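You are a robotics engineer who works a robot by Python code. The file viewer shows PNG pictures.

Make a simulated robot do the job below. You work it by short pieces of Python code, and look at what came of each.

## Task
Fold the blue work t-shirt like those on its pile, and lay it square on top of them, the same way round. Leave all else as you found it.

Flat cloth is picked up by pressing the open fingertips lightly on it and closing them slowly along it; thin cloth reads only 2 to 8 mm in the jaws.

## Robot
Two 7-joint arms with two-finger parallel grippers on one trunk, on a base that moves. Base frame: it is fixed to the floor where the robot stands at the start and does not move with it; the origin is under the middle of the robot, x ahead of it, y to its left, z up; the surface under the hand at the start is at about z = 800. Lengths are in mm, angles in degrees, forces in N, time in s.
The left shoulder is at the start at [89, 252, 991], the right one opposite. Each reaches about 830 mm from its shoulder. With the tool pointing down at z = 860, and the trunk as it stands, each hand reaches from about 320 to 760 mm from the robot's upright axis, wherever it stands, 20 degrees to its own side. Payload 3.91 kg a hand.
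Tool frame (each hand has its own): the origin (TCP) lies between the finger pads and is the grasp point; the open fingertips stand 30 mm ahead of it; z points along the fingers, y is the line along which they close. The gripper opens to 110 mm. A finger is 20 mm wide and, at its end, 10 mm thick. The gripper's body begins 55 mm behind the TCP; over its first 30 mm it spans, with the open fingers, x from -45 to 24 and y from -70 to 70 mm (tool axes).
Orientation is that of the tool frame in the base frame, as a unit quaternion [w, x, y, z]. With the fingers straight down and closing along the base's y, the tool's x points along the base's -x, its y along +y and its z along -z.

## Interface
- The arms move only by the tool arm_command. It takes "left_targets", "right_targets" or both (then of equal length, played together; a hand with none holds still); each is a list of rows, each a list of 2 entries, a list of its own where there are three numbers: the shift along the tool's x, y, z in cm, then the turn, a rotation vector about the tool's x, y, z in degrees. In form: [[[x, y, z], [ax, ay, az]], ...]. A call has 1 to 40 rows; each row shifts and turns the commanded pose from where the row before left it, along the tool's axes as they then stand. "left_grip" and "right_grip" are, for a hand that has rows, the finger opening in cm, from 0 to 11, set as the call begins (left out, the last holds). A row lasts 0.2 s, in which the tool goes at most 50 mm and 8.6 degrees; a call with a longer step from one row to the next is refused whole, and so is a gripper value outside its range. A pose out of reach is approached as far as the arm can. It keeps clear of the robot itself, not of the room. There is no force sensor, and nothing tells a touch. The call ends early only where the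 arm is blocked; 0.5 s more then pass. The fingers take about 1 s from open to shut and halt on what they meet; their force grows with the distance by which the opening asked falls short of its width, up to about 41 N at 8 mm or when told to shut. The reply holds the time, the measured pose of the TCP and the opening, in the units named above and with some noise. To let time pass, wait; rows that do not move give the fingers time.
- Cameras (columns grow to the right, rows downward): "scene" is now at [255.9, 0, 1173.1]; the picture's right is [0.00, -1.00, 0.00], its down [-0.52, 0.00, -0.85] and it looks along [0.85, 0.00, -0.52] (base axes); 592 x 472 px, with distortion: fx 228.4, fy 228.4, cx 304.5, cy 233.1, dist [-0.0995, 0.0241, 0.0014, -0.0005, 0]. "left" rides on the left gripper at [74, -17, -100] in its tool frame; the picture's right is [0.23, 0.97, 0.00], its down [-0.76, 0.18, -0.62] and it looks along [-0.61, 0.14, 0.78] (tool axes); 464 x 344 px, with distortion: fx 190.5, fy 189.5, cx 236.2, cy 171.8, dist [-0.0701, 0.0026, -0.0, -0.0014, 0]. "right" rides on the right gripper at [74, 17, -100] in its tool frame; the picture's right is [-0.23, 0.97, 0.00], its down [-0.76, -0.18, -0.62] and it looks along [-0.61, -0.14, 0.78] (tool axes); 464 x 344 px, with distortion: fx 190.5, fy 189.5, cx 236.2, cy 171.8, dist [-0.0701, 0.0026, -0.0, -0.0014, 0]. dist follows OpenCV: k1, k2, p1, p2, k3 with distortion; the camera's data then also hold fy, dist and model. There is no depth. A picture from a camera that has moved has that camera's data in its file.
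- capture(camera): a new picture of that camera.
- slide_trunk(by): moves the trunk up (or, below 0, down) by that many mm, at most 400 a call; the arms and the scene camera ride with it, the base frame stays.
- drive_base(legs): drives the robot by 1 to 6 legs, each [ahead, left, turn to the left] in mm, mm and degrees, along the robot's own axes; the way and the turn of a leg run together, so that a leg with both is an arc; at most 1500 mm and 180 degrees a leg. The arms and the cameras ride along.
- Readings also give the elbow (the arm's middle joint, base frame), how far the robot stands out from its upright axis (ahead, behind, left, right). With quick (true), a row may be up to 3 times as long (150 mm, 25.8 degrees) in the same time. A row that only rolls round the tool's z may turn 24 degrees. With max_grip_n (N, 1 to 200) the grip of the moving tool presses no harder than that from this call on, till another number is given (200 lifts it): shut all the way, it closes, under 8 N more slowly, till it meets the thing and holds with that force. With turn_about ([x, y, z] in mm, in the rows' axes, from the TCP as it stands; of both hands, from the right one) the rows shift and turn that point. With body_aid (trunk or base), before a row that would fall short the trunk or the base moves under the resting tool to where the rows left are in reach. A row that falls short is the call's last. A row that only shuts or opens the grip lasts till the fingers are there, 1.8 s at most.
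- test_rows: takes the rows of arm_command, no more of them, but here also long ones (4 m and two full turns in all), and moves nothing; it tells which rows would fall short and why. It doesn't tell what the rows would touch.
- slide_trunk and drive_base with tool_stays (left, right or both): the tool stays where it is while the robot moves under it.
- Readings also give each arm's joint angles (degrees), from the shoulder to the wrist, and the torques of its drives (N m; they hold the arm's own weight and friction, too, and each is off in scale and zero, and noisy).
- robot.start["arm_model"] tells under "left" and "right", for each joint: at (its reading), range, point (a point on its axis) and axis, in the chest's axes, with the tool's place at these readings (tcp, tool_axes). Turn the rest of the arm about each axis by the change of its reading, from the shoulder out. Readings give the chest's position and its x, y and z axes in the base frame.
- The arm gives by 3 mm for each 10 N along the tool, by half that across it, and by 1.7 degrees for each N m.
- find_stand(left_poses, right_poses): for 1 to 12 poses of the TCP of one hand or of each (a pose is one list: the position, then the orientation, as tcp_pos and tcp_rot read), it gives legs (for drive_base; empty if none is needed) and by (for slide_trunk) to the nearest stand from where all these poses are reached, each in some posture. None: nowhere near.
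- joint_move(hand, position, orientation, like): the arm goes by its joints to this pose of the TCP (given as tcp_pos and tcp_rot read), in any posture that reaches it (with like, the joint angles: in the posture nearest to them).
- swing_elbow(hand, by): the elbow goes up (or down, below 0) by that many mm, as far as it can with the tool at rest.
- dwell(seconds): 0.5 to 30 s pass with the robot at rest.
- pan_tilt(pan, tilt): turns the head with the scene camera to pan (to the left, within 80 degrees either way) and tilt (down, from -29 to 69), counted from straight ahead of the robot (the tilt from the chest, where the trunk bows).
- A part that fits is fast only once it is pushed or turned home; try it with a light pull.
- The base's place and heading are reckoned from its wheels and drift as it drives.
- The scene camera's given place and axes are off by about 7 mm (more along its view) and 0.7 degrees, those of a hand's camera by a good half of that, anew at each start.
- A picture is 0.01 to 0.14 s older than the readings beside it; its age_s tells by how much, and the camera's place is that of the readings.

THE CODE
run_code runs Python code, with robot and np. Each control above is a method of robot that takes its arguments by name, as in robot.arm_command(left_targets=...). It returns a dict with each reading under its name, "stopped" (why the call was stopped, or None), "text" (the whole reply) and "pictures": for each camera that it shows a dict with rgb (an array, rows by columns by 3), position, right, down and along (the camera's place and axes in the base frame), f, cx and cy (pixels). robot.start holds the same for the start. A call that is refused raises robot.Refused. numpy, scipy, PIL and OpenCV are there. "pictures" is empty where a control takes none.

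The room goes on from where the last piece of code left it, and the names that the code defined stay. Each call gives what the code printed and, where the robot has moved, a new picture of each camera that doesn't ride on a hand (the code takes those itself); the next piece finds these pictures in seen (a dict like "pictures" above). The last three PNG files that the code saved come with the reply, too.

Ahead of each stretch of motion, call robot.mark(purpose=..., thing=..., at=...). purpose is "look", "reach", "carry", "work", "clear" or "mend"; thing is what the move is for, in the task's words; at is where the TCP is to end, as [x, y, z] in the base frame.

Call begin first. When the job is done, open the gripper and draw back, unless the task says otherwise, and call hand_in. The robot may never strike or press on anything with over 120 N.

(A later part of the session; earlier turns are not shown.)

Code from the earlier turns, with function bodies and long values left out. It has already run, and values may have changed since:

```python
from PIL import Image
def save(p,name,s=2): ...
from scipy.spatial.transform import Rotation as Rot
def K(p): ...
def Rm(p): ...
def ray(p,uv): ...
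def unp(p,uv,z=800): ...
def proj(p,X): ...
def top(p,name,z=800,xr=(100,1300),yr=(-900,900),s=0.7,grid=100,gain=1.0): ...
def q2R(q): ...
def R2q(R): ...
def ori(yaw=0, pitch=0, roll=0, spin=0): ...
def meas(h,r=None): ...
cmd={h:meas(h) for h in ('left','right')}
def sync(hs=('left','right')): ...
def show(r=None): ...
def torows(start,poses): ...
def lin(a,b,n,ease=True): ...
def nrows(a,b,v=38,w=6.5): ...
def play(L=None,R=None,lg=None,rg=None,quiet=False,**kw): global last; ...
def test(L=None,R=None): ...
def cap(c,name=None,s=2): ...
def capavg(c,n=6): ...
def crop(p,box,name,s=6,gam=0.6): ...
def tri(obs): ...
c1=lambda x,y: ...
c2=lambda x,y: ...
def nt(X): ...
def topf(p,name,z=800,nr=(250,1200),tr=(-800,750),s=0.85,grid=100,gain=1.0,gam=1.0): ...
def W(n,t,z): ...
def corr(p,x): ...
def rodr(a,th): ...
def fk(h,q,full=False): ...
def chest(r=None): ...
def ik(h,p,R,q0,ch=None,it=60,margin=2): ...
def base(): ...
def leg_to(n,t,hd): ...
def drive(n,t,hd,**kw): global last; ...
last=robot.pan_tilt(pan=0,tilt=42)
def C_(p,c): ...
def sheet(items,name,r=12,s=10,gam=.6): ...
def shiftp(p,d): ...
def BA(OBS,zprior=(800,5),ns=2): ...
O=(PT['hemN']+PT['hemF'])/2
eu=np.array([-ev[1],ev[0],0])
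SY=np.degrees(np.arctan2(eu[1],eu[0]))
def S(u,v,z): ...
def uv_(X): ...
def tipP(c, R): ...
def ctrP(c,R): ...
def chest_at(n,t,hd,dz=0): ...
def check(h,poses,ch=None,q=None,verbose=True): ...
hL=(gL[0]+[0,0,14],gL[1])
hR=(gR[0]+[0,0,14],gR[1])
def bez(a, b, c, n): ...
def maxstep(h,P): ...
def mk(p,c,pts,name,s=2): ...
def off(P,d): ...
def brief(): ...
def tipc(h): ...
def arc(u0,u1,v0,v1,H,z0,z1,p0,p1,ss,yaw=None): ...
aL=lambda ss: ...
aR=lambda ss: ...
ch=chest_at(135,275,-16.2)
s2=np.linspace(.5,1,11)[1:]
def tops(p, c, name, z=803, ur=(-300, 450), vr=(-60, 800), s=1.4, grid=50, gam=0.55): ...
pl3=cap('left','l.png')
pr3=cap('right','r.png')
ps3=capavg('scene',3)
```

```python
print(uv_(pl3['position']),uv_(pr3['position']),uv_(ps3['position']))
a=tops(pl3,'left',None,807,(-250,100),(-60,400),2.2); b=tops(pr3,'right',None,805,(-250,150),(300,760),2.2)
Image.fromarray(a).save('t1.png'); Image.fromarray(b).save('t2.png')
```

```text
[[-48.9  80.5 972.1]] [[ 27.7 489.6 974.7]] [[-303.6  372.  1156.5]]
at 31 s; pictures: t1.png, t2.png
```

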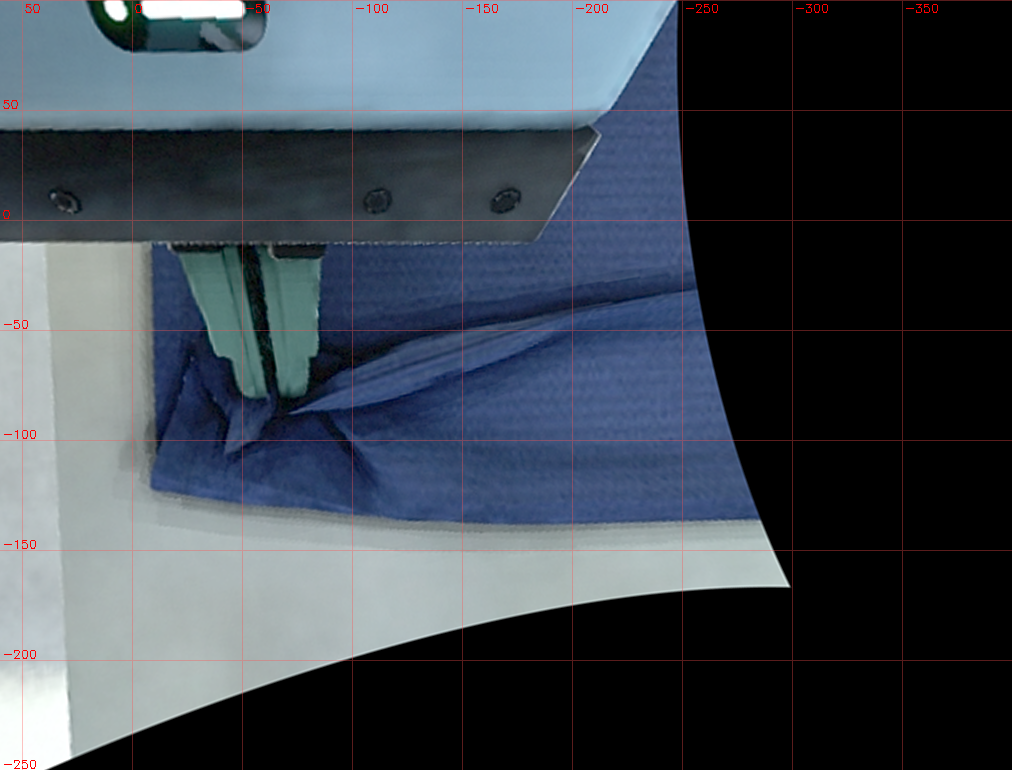

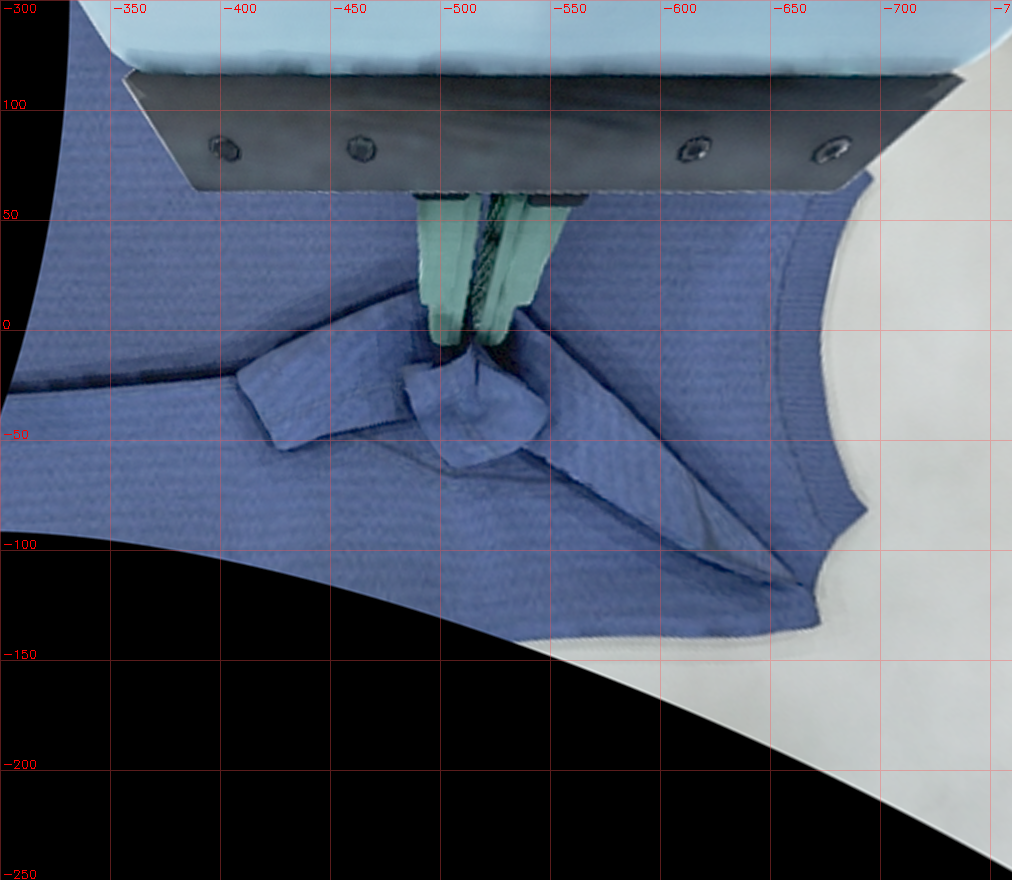

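```python
eL=ctrP(S(-86,58,826),ori(SY,-42)); eR=ctrP(S(-6,508,830),ori(SY,-42))
L=lin(cmd['left'],eL,3); R=lin(cmd['right'],eR,3); print(test(L,R))
play(L,R,quiet=True); brief()
robot.mark(purpose="clear",thing="blue work t-shirt, near side",at=[float(v) for v in eR[0].round()])
play([eL]*2,[eR]*2,6,6,quiet=True); brief()
pl3=cap('left','l.png'); pr3=cap('right','r.png'); ps3=capavg('scene',3); tops(ps3,'scene','t.png')
```

```text
every row is in reach
t 32.2 | left z 848.3 err [-1.4 -0.3  0. ] grip 3.5 tq [17.54, -2.64, 5.22, -2.58, 0.23, -0.62] | right z 853.1 err [ 1.2 -1.   0.8] grip 4.7 tq [23.08, 0.19, 6.1, -2.02, 0.35, 0.4]
t 33.3 | left z 848.2 err [-0.9  0.  -0.1] grip 60.3 tq [17.93, -2.46, 5.32, -2.48, 0.42, -0.58] | right z 853.3 err [ 1.2 -1.   1. ] grip 59.2 tq [23.05, 0.57, 6.69, -1.71, 0.45, 0.42]
at 34 s; pictures: scene, l.png, r.png, t.png
```

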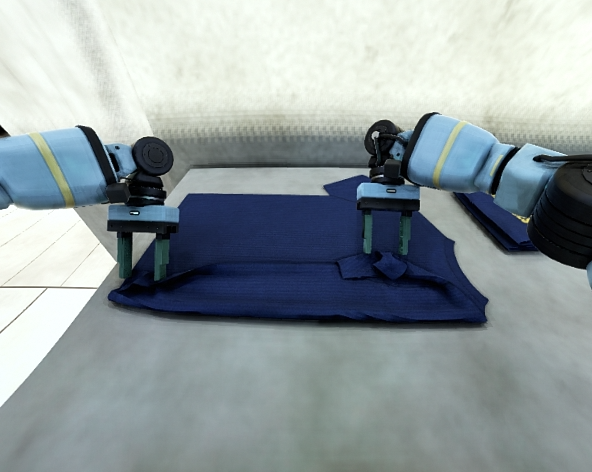

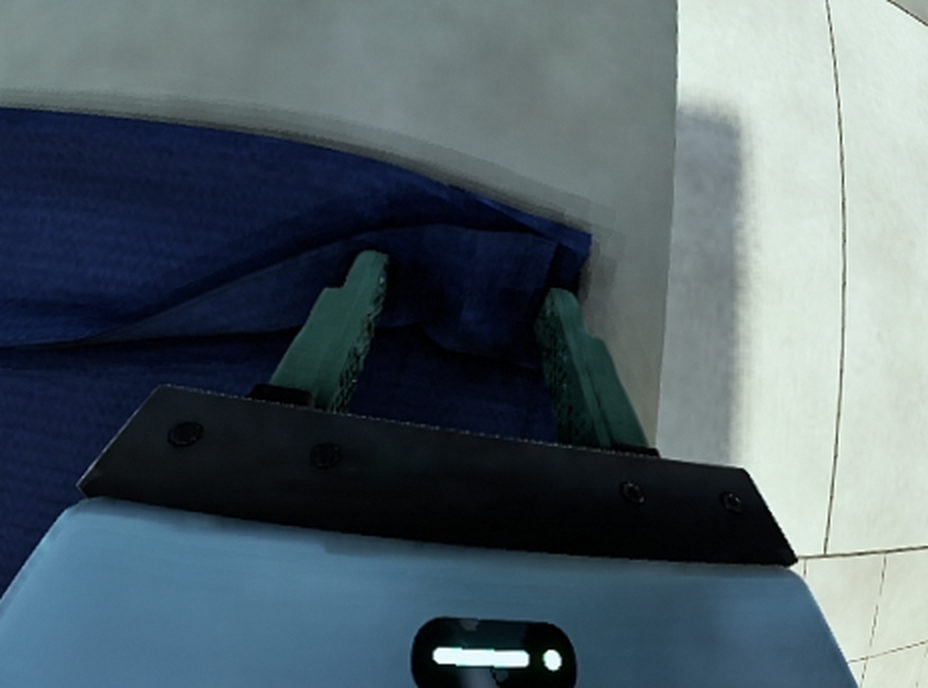

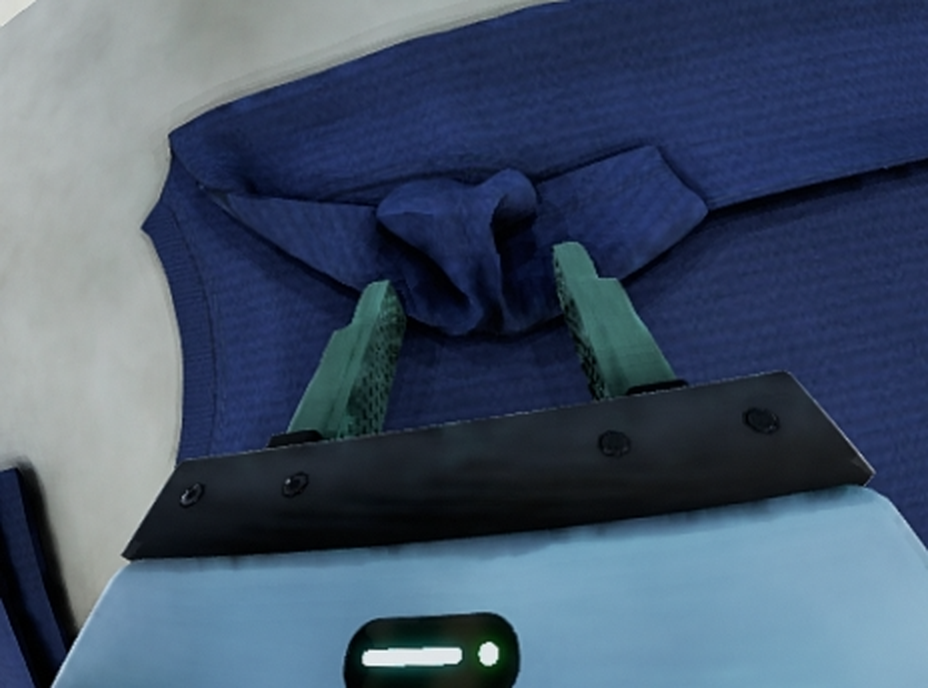

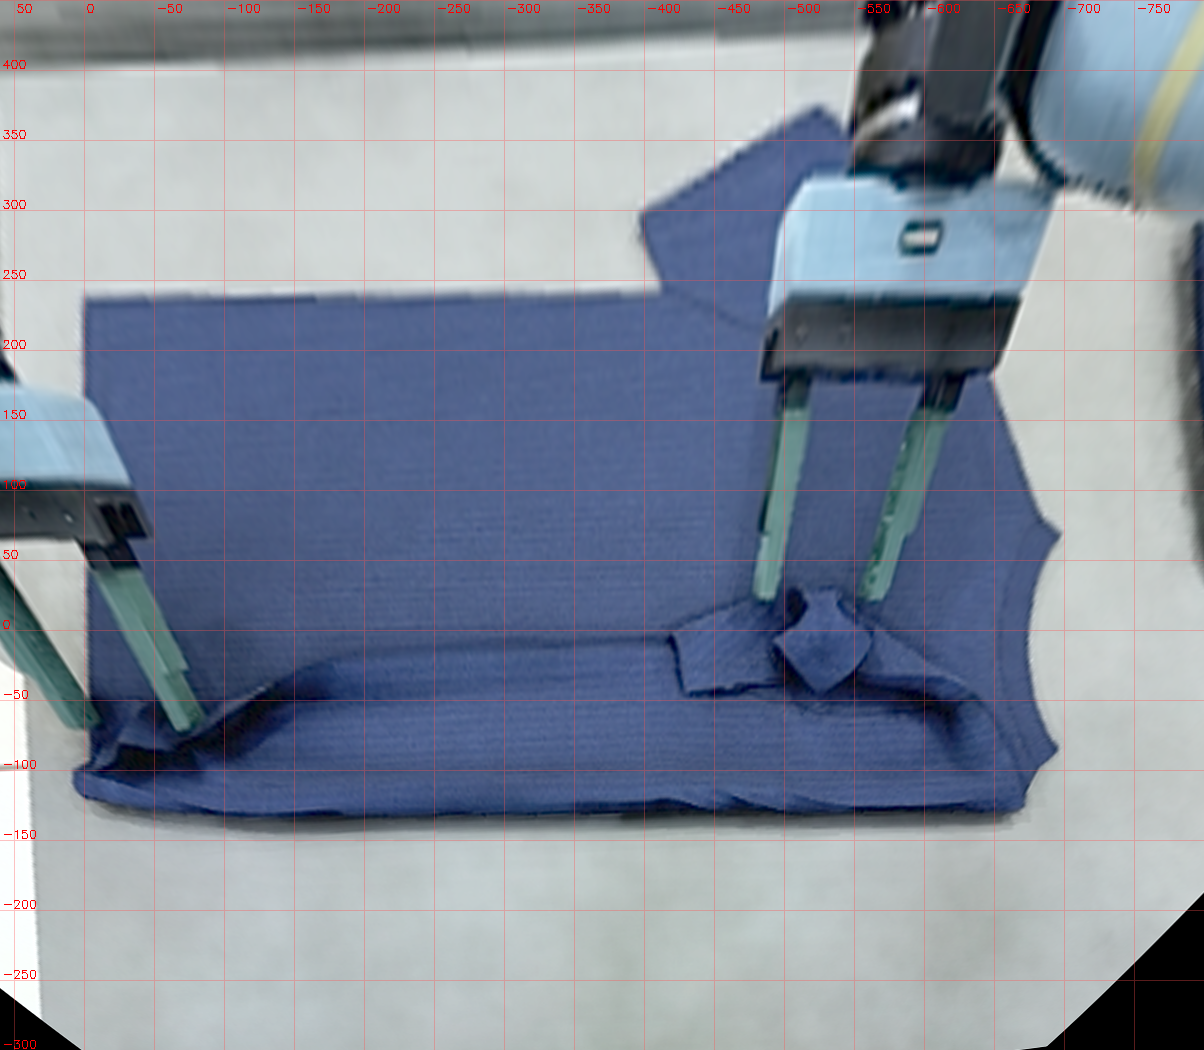

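```python
uL=ctrP(S(-60,60,890),ori(SY,-10)); uR=ctrP(S(-10,508,900),ori(SY,-10))
L=bez(cmd['left'],uL,cmd['left'][0]+eu*30+[0,0,20],6); R=bez(cmd['right'],uR,cmd['right'][0]+[0,0,40],6); print(maxstep('left',L),test(L,R))
play(L,R)
pl3=capavg('left',2); pr3=capavg('right',2); ps3=capavg('scene',3)
crop(pl3,(100,0,400,210),'l.png',4,.5); crop(pr3,(60,0,400,220),'r.png',4,.5); crop(ps3,(90,200,500,340),'s.png',3,.5)
```

```text
(np.float64(1.6), np.float64(7.1)) every row is in reach
t 35.3 stopped None base [216.2, 222.6, -16.4] chest [285.6, 202.1, 1002.9] out [629.0, 321.0, 562.0, 461.0] trunk [-249.0, 265.0]
  left [790.6 365.5 917.8] err [-0.5 -0.2 -1.7] rot err 0.3 grip 60.3 q [154.8, 49.2, -110.3, 96.1, 114.6, -97.8, 40.7] elb [640.0, 606.6, 1095.8] tq [15.52, -4.64, 6.05, -2.7, 0.07, -0.15, 0.07]
  right [689.8 -72.8 932.4] err [0.1 0.7 2.9] rot err 0.3 grip 59.2 q [152.2, 28.5, -106.8, 86.2, -58.7, 93.2, -122.8] elb [459.8, -251.9, 1116.7] tq [20.1, -0.16, 7.87, -2.52, 0.3, 0.01, 0.23]
at 35 s; pictures: scene, l.png, r.png, s.png
```

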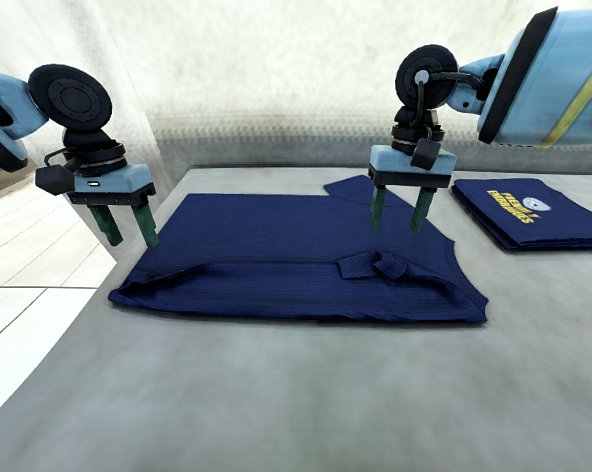

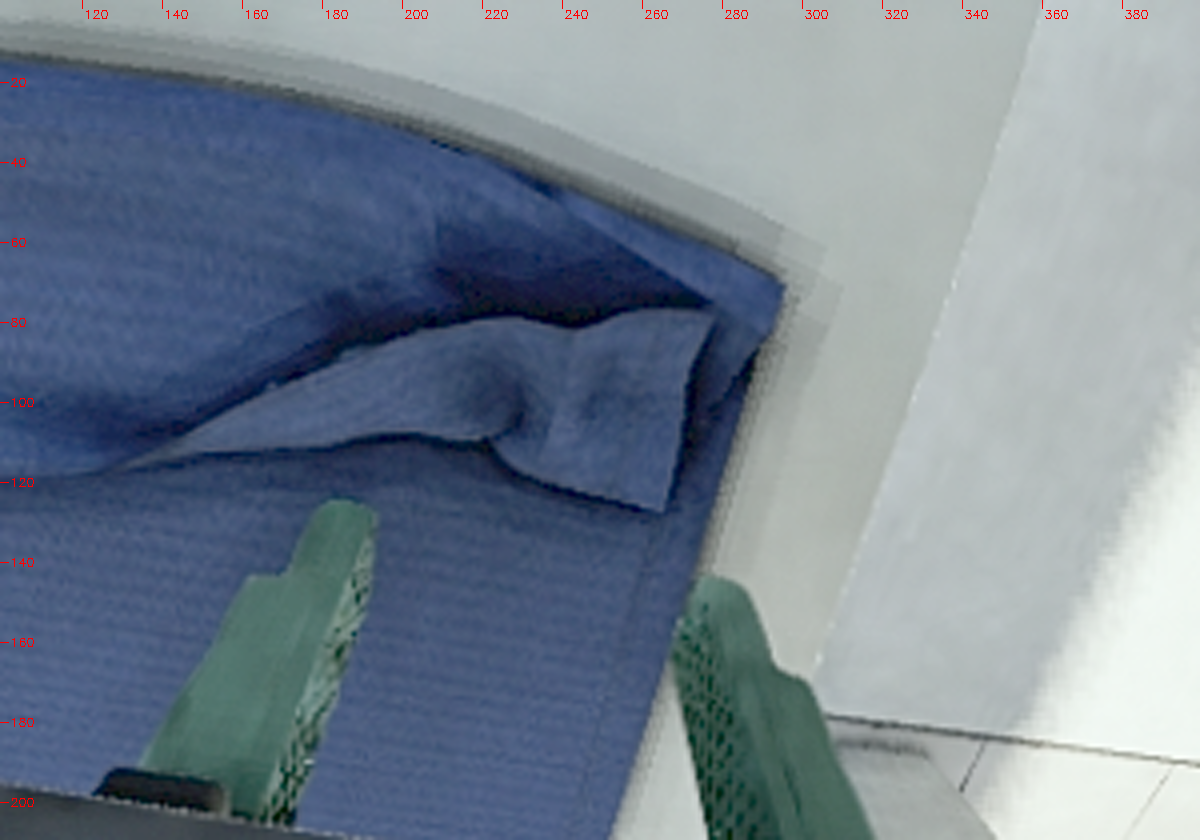

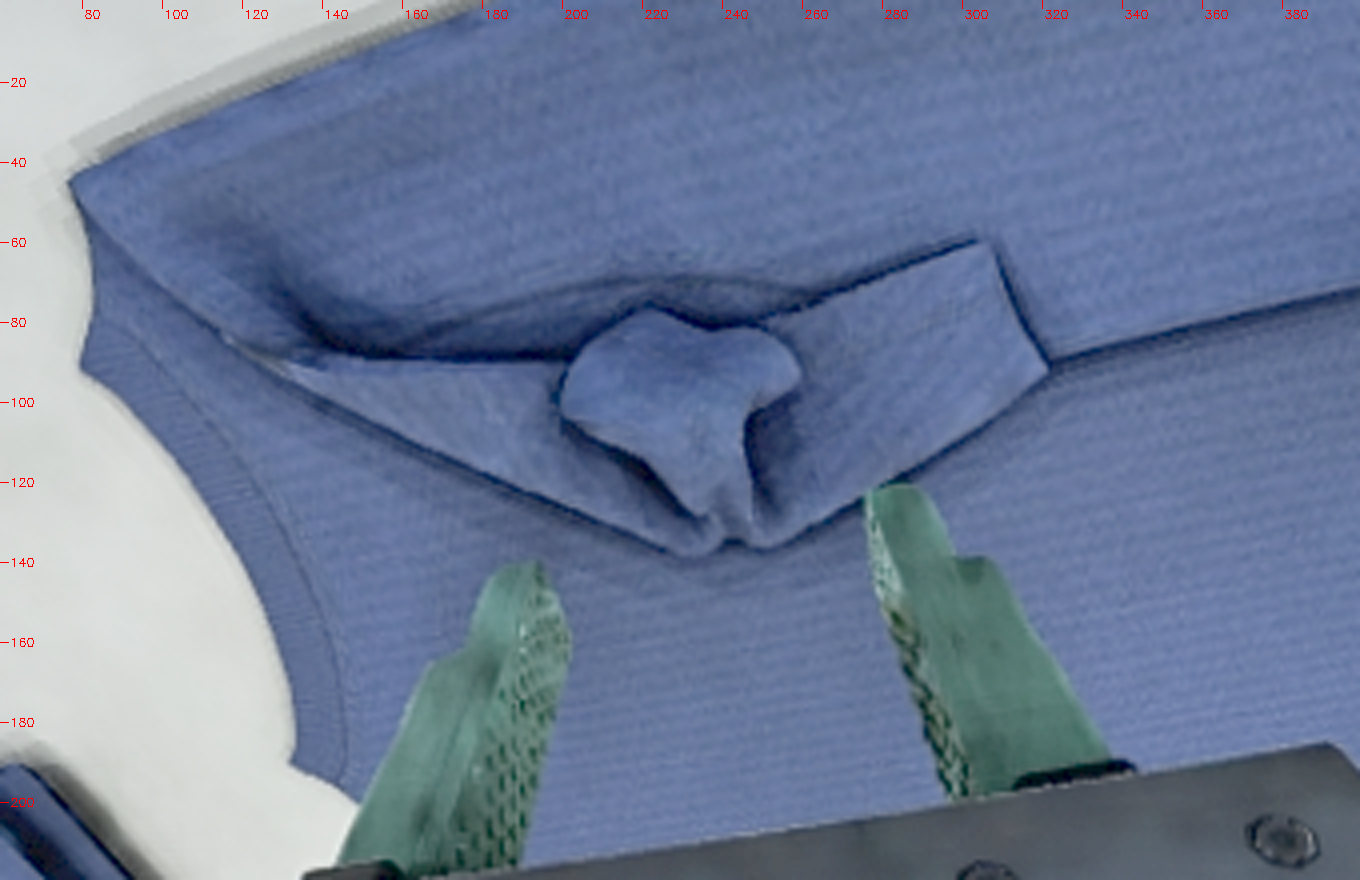

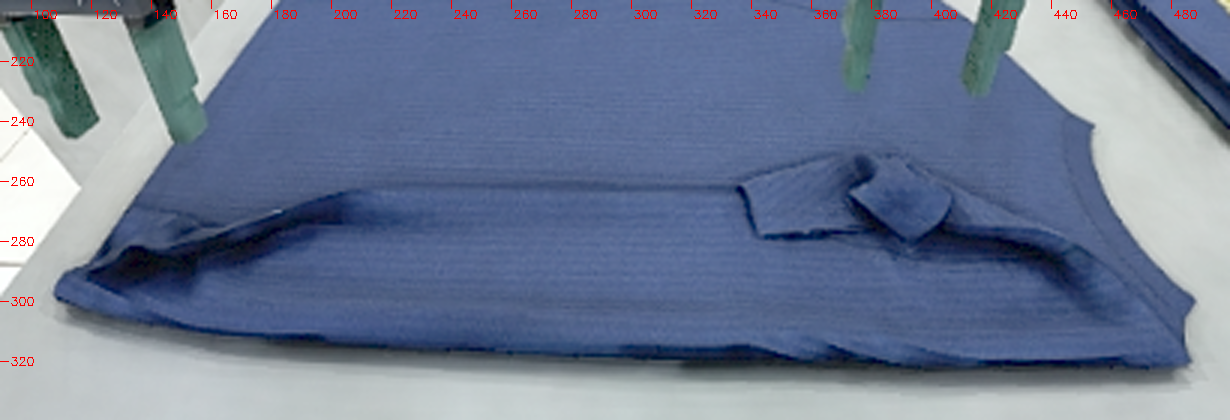

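```python
sc=C_(ps3,'scene'); lc=C_(pl3,'left'); rc=C_(pr3,'right')
def T3(*o): X,e=tri(list(o)); return uv_(X)[0],e
fs=lambda x,y:(90+x/3-.5,200+y/3-.5); fl=lambda x,y:(100+x/4-.5,y/4-.5); fr=lambda x,y:(60+x/4-.5,y/4-.5)
print('hem corner',T3((sc,fs(88,280)),(lc,fl(712,312))))
print('hinge hem',T3((sc,fs(135,210)),(lc,fl(665,512))))
print('bump',T3((sc,fs(130,248)),(lc,fl(575,330))))
print('fold at hem',T3((sc,fs(55,295)),(lc,fl(785,288))))
print('lip edge mid',T3((sc,fs(275,211)),(lc,fl(270,385))))
print('tip',T3((sc,fs(908,248)),(rc,fr(648,303))))
print('cuff corner',T3((sc,fs(758,238)),(rc,fr(988,238))))
print('armpit',T3((sc,fs(738,188)),(rc,fr(1050,368))))
print('lobe L',T3((sc,fs(850,198)),(rc,fr(800,385))))
print('lobe R',T3((sc,fs(950,200)),(rc,fr(560,400))))
print('hinge',T3((sc,fs(880,155)),(rc,fr(730,540))))
print('shoulder corner',T3((sc,fs(1190,362)),(rc,fr(70,180))))
print('collar N',T3((sc,fs(1195,300)),(rc,fr(80,368))))
print('collar F',T3((sc,fs(1095,124)),(rc,fr(290,762))))
a=tops(pl3,'left',None,812,(-180,30),(-30,250),3.5,25); b=tops(pr3,'right',None,812,(-180,100),(370,730),3.2,25)
Image.fromarray(a).save('t1.png'); Image.fromarray(b).save('t2.png')
```

```text
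hem corner (array([-114.9,   28.4,  820. ]), [0.9, 0.9])
hinge hem (array([-62.1,  25.8, 819.5]), [1.5, 1.5])
bump (array([-104.4,   62.5,  841.3]), [0.5, 0.5])
fold at hem (array([-124.7,   11.1,  817.1]), [0.9, 0.9])
lip edge mid (array([-73.3, 132.9, 835.9]), [5.6, 5.6])
tip (array([-56.5, 518. , 811.3]), [0.9, 0.9])
cuff corner (array([-53.3, 426. , 812.7]), [0.7, 0.7])
armpit (array([-18.6, 414.3, 819.4]), [1.4, 1.4])
lobe L (array([-28.8, 482.8, 825.1]), [2.0, 2.0])
lobe R (array([-39. , 542.4, 836.6]), [0.2, 0.2])
hinge (array([ 10.1, 510.1, 824.2]), [1.8, 1.8])
shoulder corner (array([-128.4,  666.6,  808.1]), [0.6, 0.6])
collar N (array([-83.1, 698.8, 799.9]), [0.7, 0.7])
collar F (array([ 68.9, 697.9, 803.8]), [0.3, 0.3])
at 35 s; pictures: t1.png, t2.png
```

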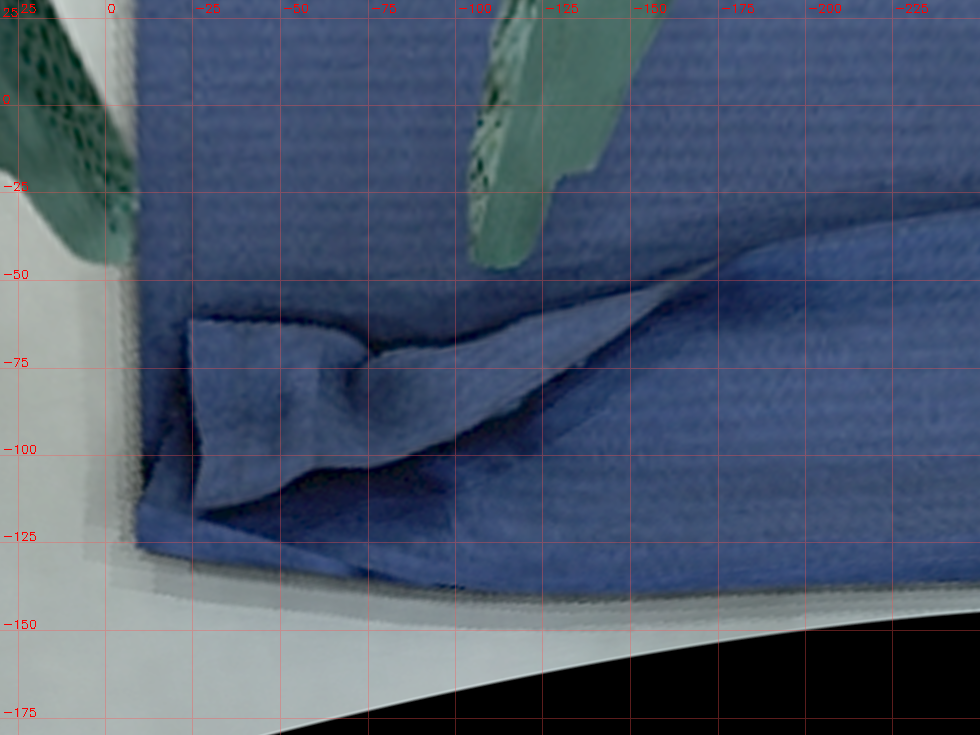

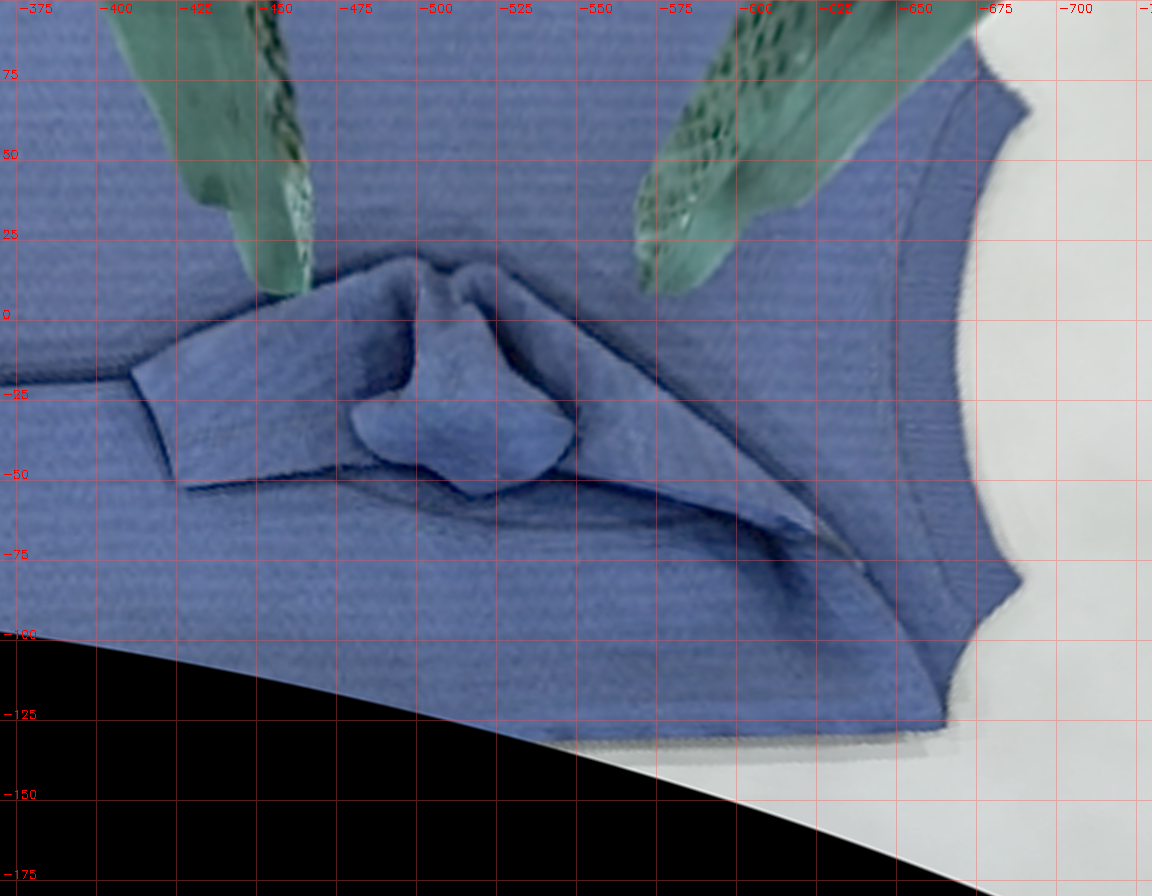

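```python
from scipy.interpolate import PchipInterpolator
def spl(keys,ns):
    # keys: rows of numbers; ns: rows per leg
    keys=np.array(keys,float); t=np.r_[0,np.cumsum(ns)]; f=PchipInterpolator(t,keys,axis=0); return f(np.arange(1,t[-1]+1))
def SP(k): return tipP(S(k[0],k[1],k[2]),ori(SY,k[3]))
kL=[(-60,60,888,-10),(-128,66,858,10),(-136,68,826,15),(-95,66,826,12),(-55,62,820,-2),(-15,58,812,-15),(12,58,813,-20),(25,60,870,-10)]
kR=[(-10,508,898,-10),(-80,512,850,20),(-88,513,812,28),(-40,513,813,22),(15,515,819,5),(70,518,813,-12),(108,520,811,-18),(118,520,870,-10)]
ns=[5,3,3,4,4,3,3]
L=[SP(k) for k in spl(kL,ns)]; R=[SP(k) for k in spl(kR,ns)]
print(maxstep('left',L),maxstep('right',R),test(L,R))
robot.mark(purpose="mend",thing="blue work t-shirt, curled hem corner and sleeve end",at=[float(v) for v in R[-4][0].round()])
play(L[:11],R[:11],4.0,4.5)
pl3=cap('left'); pr3=cap('right'); ps3=cap('scene')
crop(pl3,(100,0,400,210),'l.png',3,.5); crop(pr3,(60,0,400,220),'r.png',3,.5); crop(ps3,(90,200,500,340),'s.png',3,.5)
```

```text
(np.float64(3.1), np.float64(5.2)) (np.float64(3.0), np.float64(7.7)) every row is in reach
t 38.0 stopped None base [216.2, 222.6, -16.4] chest [285.2, 203.7, 1001.8] out [524.0, 321.0, 611.0, 513.0] trunk [-249.0, 265.0]
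  left [754.6 373.9 857.4] err [ 0.   1.7 -0. ] rot err 0.1 grip 40.4 q [143.8, 65.3, -100.4, 123.9, 89.3, -83.7, 55.2] elb [603.5, 673.2, 1034.9] tq [12.01, -3.57, 6.12, -1.6, -0.23, -0.02, 0.05]
  right [653.2 -64.7 846.7] err [0.2 1.2 2.1] rot err 0.4 grip 44.4 q [148.2, 39.4, -108.8, 123.2, -100.6, 75.3, -92.0] elb [425.7, -297.0, 1083.1] tq [15.59, -1.53, 8.0, -1.81, -0.21, -0.14, 0.2]
at 38 s; pictures: scene, l.png, r.png, s.png
```

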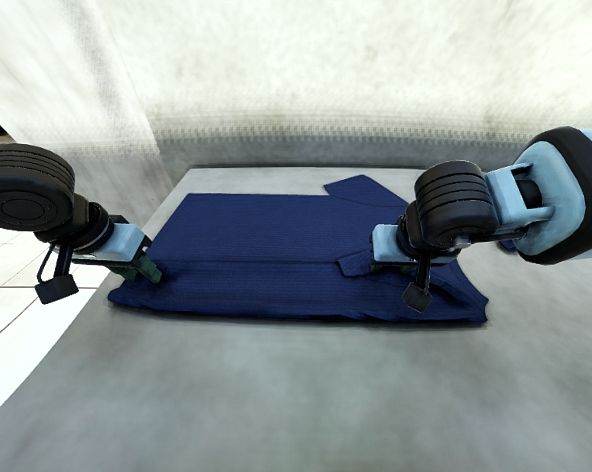

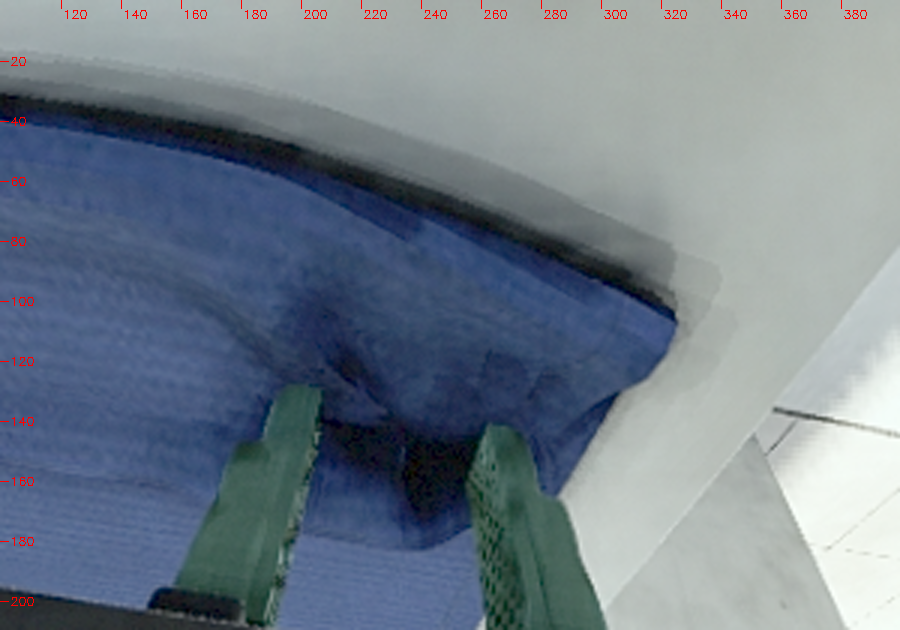

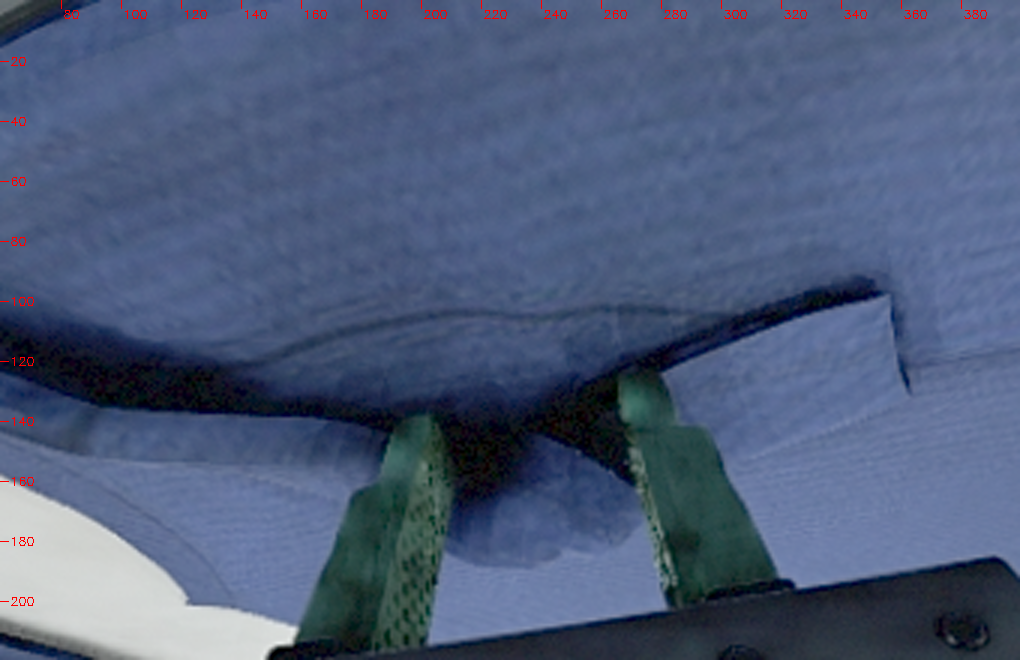

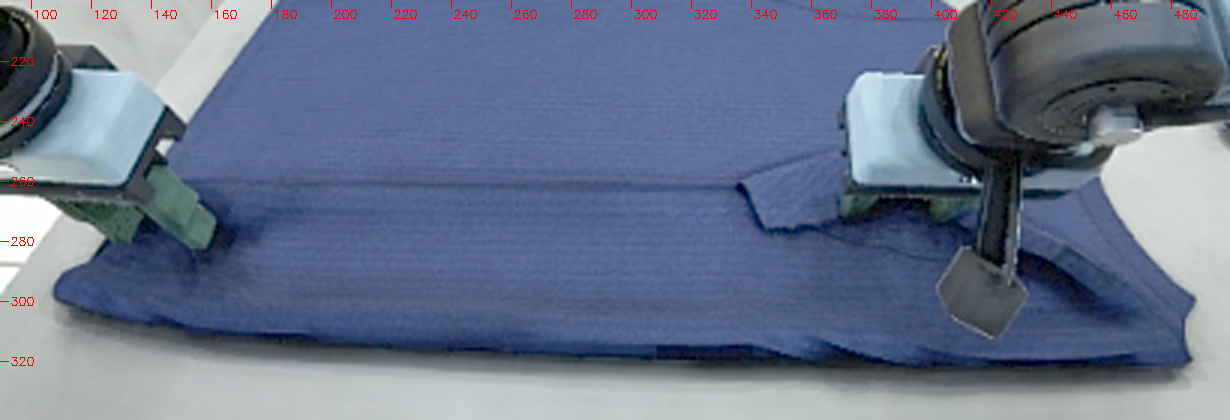

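```python
play(L[11:],R[11:])
pl3=cap('left'); pr3=cap('right'); ps3=capavg('scene',3)
crop(pl3,(100,0,400,210),'l.png',3,.5); crop(pr3,(60,0,400,220),'r.png',3,.5); tops(ps3,'scene','t.png',806,(-200,420))
```

```text
t 41.8 stopped None base [216.2, 222.6, -16.4] chest [285.2, 203.7, 1001.8] out [745.0, 321.0, 513.0, 378.0] trunk [-249.0, 265.0]
  left [860.8 339.1 902.4] err [-1.2 -1.7  1.1] rot err 0.2 grip 40.4 q [143.2, 39.4, -101.1, 75.1, 108.0, -101.8, 32.3] elb [679.0, 543.8, 1065.5] tq [18.3, -3.11, 5.77, -2.28, 0.18, -0.25, 0.01]
  right [ 796.9 -122.4  902.1] err [-0.3  1.6  0.8] rot err 0.2 grip 44.4 q [140.8, 13.7, -104.1, 45.9, -67.0, 100.6, -145.6] elb [524.3, -181.8, 1066.9] tq [23.35, -0.2, 5.97, -1.48, 0.18, 0.08, 0.17]
at 42 s; pictures: scene, l.png, r.png, t.png
```

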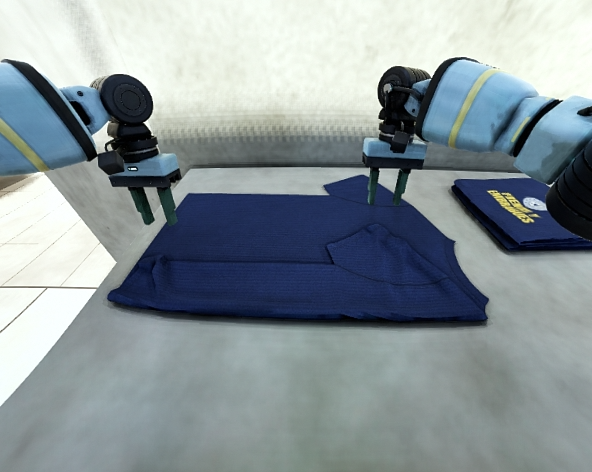

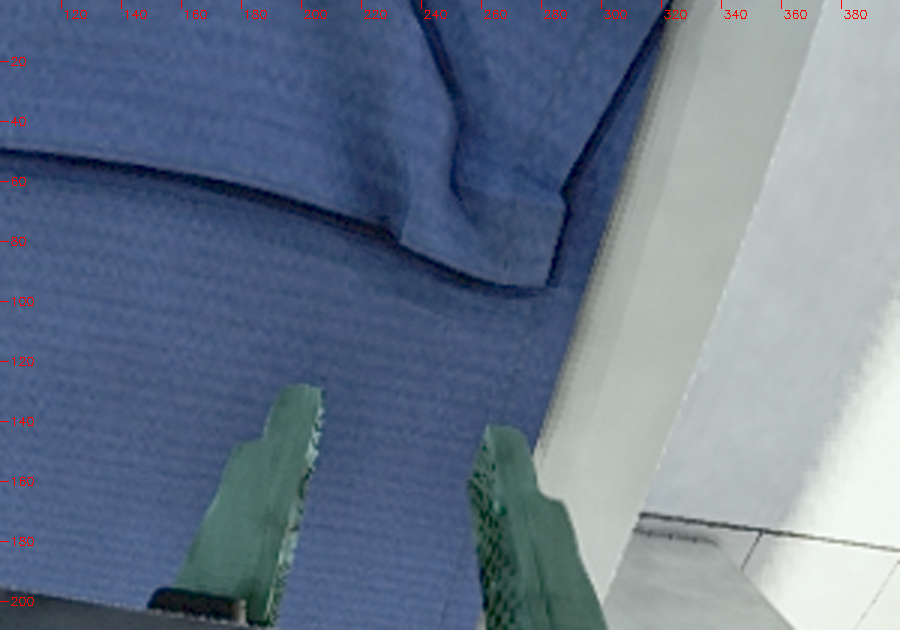

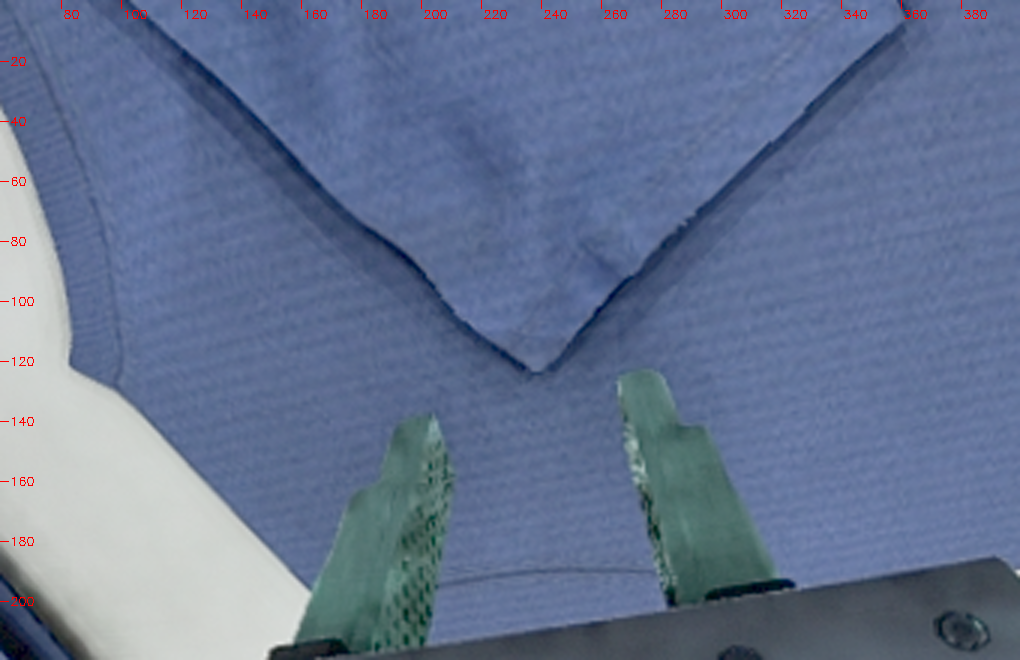

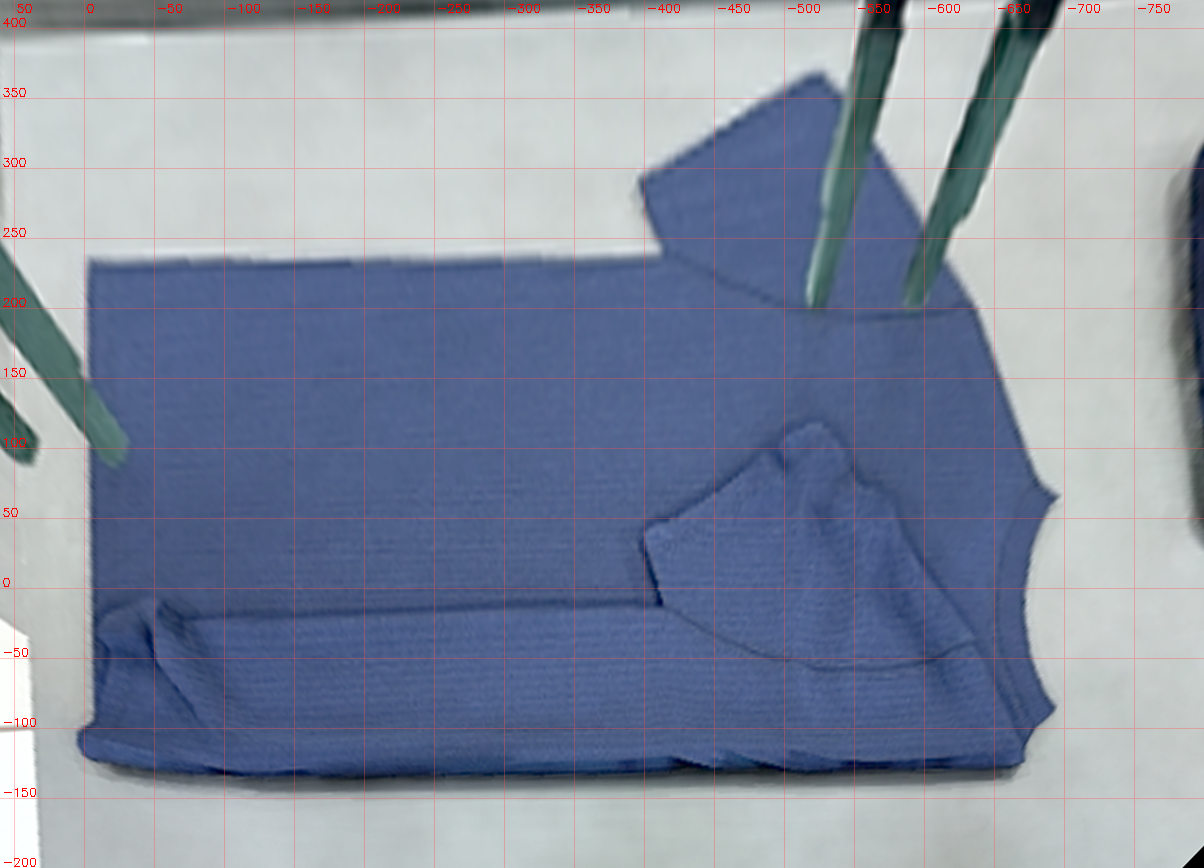

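```python
b=base(); Rb=Rot.from_euler('z',b[2],degrees=True)
def B(x,y,z): return Rb.apply([x,y,0])+[b[0],b[1],z]
for z in (790,700):
  for y in (0,-80):
    R1=ori(b[2]+90,70); R2=ori(b[2]+140,80)
    P=[(B(450,-150,900),ori(b[2]+45,30)),(B(350,-60+y,z),R1)]+[ctrP(B(x,y,z),R2) for x in range(260,-60,-20)]
    print(z,y,test(R=P))
```

```text
790 0 right hand would fall short: row 12, 13, 14, 15, 16, 17, 18 (row 12: joint 4 at its end (1 is at the shoulder); short by 9.0 mm and 0.0 degrees; no clear posture reaches the last pose from here; it does with the base -71.0 mm ahead and 71.0 to the left and the trunk moved by 150.0; with body_aid the robot looks for a place from which the rows are in reach)
790 -80 right hand would fall short: row 2, 3, 4, 5, 6, 7, 8, 9, 10, 11, 12, 13, 14, 15, 16, 17, 18 (row 2: joint 1, 4, 7 at its end (1 is at the shoulder); short by 74.0 mm and 31.0 degrees; no clear posture reaches the last pose from here; it does with the base -71.0 mm ahead and 71.0 to the left and the trunk moved by 150.0; with body_aid the robot looks for a place from which the rows are in reach)
700 0 right hand would fall short: row 16, 17, 18 (row 16: the arm would meet the robot's body; short by 22.0 mm and 0.0 degrees; the last pose is in reach with the trunk moved by 100.0 mm; with body_aid the robot looks for a place from which the rows are in reach)
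700 -80 right hand would fall short: row 2, 3, 4, 5, 6, 7, 8, 9, 10, 11, 12, 13, 14, 15, 16, 17, 18 (row 2: joint 3, 7 at its end (1 is at the shoulder); short by 90.0 mm and 24.0 degrees; the last pose is in reach with the trunk moved by 100.0 mm; with body_aid the robot looks for a place from which the rows are in reach)
at 42 s; pictures: scene
```

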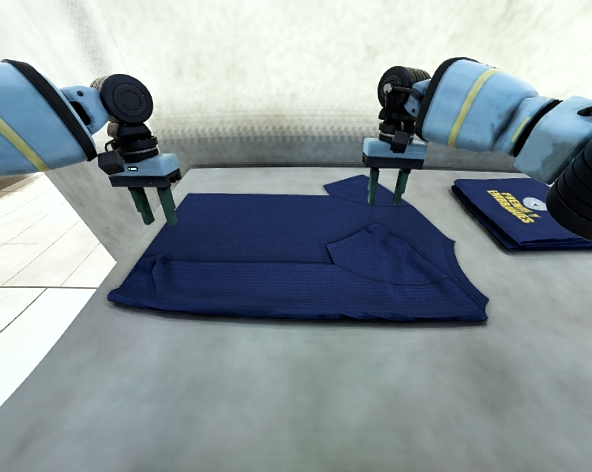

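```python
sc=C_(ps3,'scene')
print(uv_(unp(sc,[(188,193.5),(362,174.5),(323,185.5),(329,196),(455,241)],802.5)))
sheet([('hemF',ps3,(188,193.5)),('tip',ps3,(362,174.5)),('cuff',ps3,(323,185.5)),('armpit',ps3,(329,196)),('neck',ps3,(455,241))],'c1.png')
ch=chest_at(203,250,-16.4)
for pl_,pr_ in ((5,30),(10,35),(15,40)):
    gL=tipP(S(226,38,801.5),ori(SY,pl_)); gR=tipP(S(343,524,801.5),ori(SY,pr_))
    print(pl_,pr_); check('left',[gL]*2,ch); check('right',[gR]*2,ch)
for pl_,pr_ in ((50,25),(60,35),(65,40)):
    print(pl_,pr_); check('left',[ctrP(S(100,55,825),ori(SY,pl_))]*3,ch); check('right',[ctrP(S(-25,520,830),ori(SY,pr_))]*3,ch)
```

```text
[[2.360e+02 2.000e-01 8.025e+02]
 [3.739e+02 5.250e+02 8.025e+02]
 [2.948e+02 3.961e+02 8.025e+02]
 [2.378e+02 4.122e+02 8.025e+02]
 [6.920e+01 6.992e+02 8.025e+02]]
5 30
left 1 err 0.1 0.0 [130.  16. -98.  20.  97. -87.   0.] elbow [[ 614.6  573.2 1009.5]]
right 1 err 0.2 0.1 [ 129.   -0. -104.   17.  -87.   60. -156.] elbow [[625.3  35.  998.3]]
10 35
left 1 err 0.0 0.0 [131.  26. -98.  39.  95. -80.  10.] elbow [[ 598.4  625.8 1014.5]]
right 1 err 0.0 0.0 [ 132.    8. -108.   37.  -94.   55. -142.] elbow [[ 626.2  -15.3 1011.9]]
15 40
left 1 err 0.0 0.0 [132.  32. -98.  51.  93. -75.  16.] elbow [[ 584.5  656.4 1015.5]]
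right 1 err 0.0 0.0 [ 133.   12. -111.   47. -101.   50. -131.] elbow [[ 623.8  -38.7 1018.1]]
50 25
left 2 err 0.0 0.0 [ 131.   70. -100.  123.   44.  -56.   66.] elbow [[427.3 807.8 996.5]]
right 2 err 0.0 0.0 [ 150.   38. -106.  135. -103.   80.  -79.] elbow [[ 555.2 -179.6 1093.5]]
60 35
left 2 err 0.0 0.0 [ 126.   72. -101.  126.   25.  -53.   77.] elbow [[414.1 813.5 984.2]]
right 2 err 0.0 0.0 [ 150.   36. -109.  141. -115.   83.  -70.] elbow [[ 559.2 -171.8 1096.4]]
65 40
left 2 err 0.0 0.0 [ 123.   73. -100.  128.   15.  -52.   83.] elbow [[409.5 815.1 977.2]]
right 0 err 4.7 1.1 [ 148.   35. -109.  142. -120.   87.  -67.] elbow [[ 566.8 -164.2 1089. ]]
right 1 err 4.7 1.1 [ 143.   36. -104.  142. -121.   91.  -69.] elbow [[ 570.8 -169.6 1065.9]]
right 2 err 4.7 1.1 [ 140.   37. -101.  142. -122.   93.  -70.] elbow [[ 572.7 -171.9 1052.7]]
at 42 s; pictures: c1.png
```

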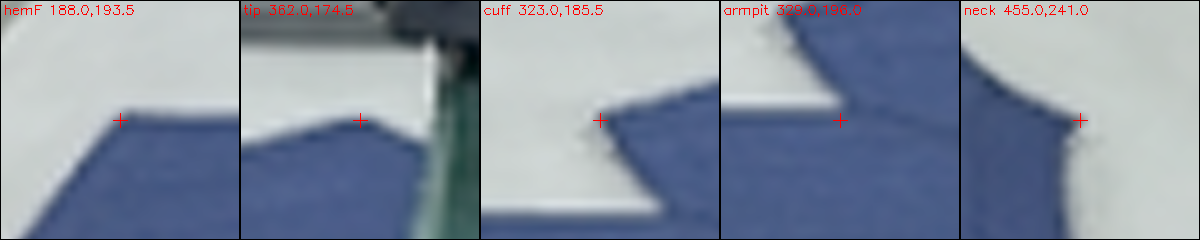

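```python
gL=tipP(S(224,36,801.5),ori(SY,10)); gR=tipP(S(341,524,801.5),ori(SY,35))
robot.mark(purpose="reach",thing="blue work t-shirt, far hem corner and far sleeve",at=[float(v) for v in gR[0].round()])
last=robot.capture(camera='scene')
drive(203,252,-16.4)
sync()
hL=off(gL,[0,0,16]); hR=off(gR,[0,0,16])
L=bez(cmd['left'],hL,hL[0]+[0,0,45],9); R=bez(cmd['right'],hR,hR[0]+[0,0,45]-eu*20,9)
print(maxstep('left',L),maxstep('right',R)); tx=test(L,R); print(tx)
if tx.startswith('every'):
    play(L,R,4.2,3.8)
    pl3=cap('left'); pr3=cap('right')
    a=tops(pl3,'left',None,802.5,(130,290),(-50,130),3.3,25); b_=tops(pr3,'right',None,802.5,(260,420),(430,610),3.3,25)
    Image.fromarray(np.hstack([a,b_])).save('t1.png')
```

```text
Traceback (most recent call last):
  File "code31", line 5, in <module>
    drive(203,252,-16.4)
    ~~~~~^^^^^^^^^^^^^^^
  File "code11", line 9, in drive
    b0=base(); lg=leg_to(n,t,hd); t0=last['clock']
  File "code11", line 2, in base
    def base(): return np.array(last['robot x, y, heading'],float)
                                ~~~~^^^^^^^^^^^^^^^^^^^^^^^
KeyError: 'robot x, y, heading'
at 42 s; pictures: none, as the robot has not moved
```

```python
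last={'robot x, y, heading':[216.2,222.6,-16.4],'clock':42.0}
drive(203,252,-16.4)
sync()
hL=off(gL,[0,0,16]); hR=off(gR,[0,0,16])
L=bez(cmd['left'],hL,hL[0]+[0,0,45],9); R=bez(cmd['right'],hR,hR[0]+[0,0,45]-eu*20,9)
print(maxstep('left',L),maxstep('right',R)); tx=test(L,R); print(tx)
if tx.startswith('every'):
    play(L,R,4.2,3.8)
    pl3=cap('left'); pr3=cap('right')
    a=tops(pl3,'left',None,802.5,(130,290),(-50,130),3.3,25); b_=tops(pr3,'right',None,802.5,(260,420),(430,610),3.3,25)
    Image.fromarray(np.hstack([a,b_])).save('t1.png')
```

```text
leg [60.2, -24.0, 0.0] took 1.1000000000000014 base nt [[199.9 249.2   0. ]] -15.9
t 43.1 stopped None base [263.4, 180.8, -15.9] chest [335.0, 162.9, 1002.4] out [746.0, 321.0, 513.0, 378.0] trunk [-249.0, 265.0]
  left [914.5 299.4 901.6] err [ 6.3 -5.2  0.3] rot err 0.5 grip 40.4 q [143.2, 39.4, -101.1, 75.1, 108.0, -101.8, 32.4] elb [727.5, 507.8, 1064.3] tq [18.09, -3.0, 5.67, -2.24, 0.13, -0.28, 0.0]
  right [ 848.4 -159.7  900.3] err [ 1.   1.1 -1. ] rot err 0.2 grip 44.4 q [140.8, 13.7, -104.1, 45.9, -67.0, 100.7, -145.6] elb [575.2, -223.9, 1067.2] tq [23.5, 0.28, 5.96, -1.89, 0.18, 0.06, 0.2]
(np.float64(3.0), np.float64(3.0)) (np.float64(2.8), np.float64(6.8))
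every row is in reach
t 45.4 stopped None base [263.7, 180.6, -15.9] chest [334.9, 163.0, 1002.3] out [842.0, 321.0, 437.0, 352.0] trunk [-249.0, 265.0]
  left [1064.8  292.9  848.9] err [-1.7 -1.4  0.1] rot err 0.2 grip 42.1 q [134.2, 26.1, -101.3, 40.2, 98.9, -80.5, 10.5] elb [750.4, 427.9, 1029.0] tq [21.78, -0.03, 4.08, -1.53, 0.0, 0.02, 0.05]
  right [1001.2 -200.9  847.8] err [-0.9 -0.6 -0. ] rot err 0.5 grip 37.6 q [134.5, 8.5, -112.4, 38.7, -89.8, 54.3, -141.2] elb [591.5, -195.4, 1029.6] tq [25.44, 0.45, 5.5, -2.25, -0.14, -0.61, 0.12]
at 45 s; pictures: scene, t1.png
```

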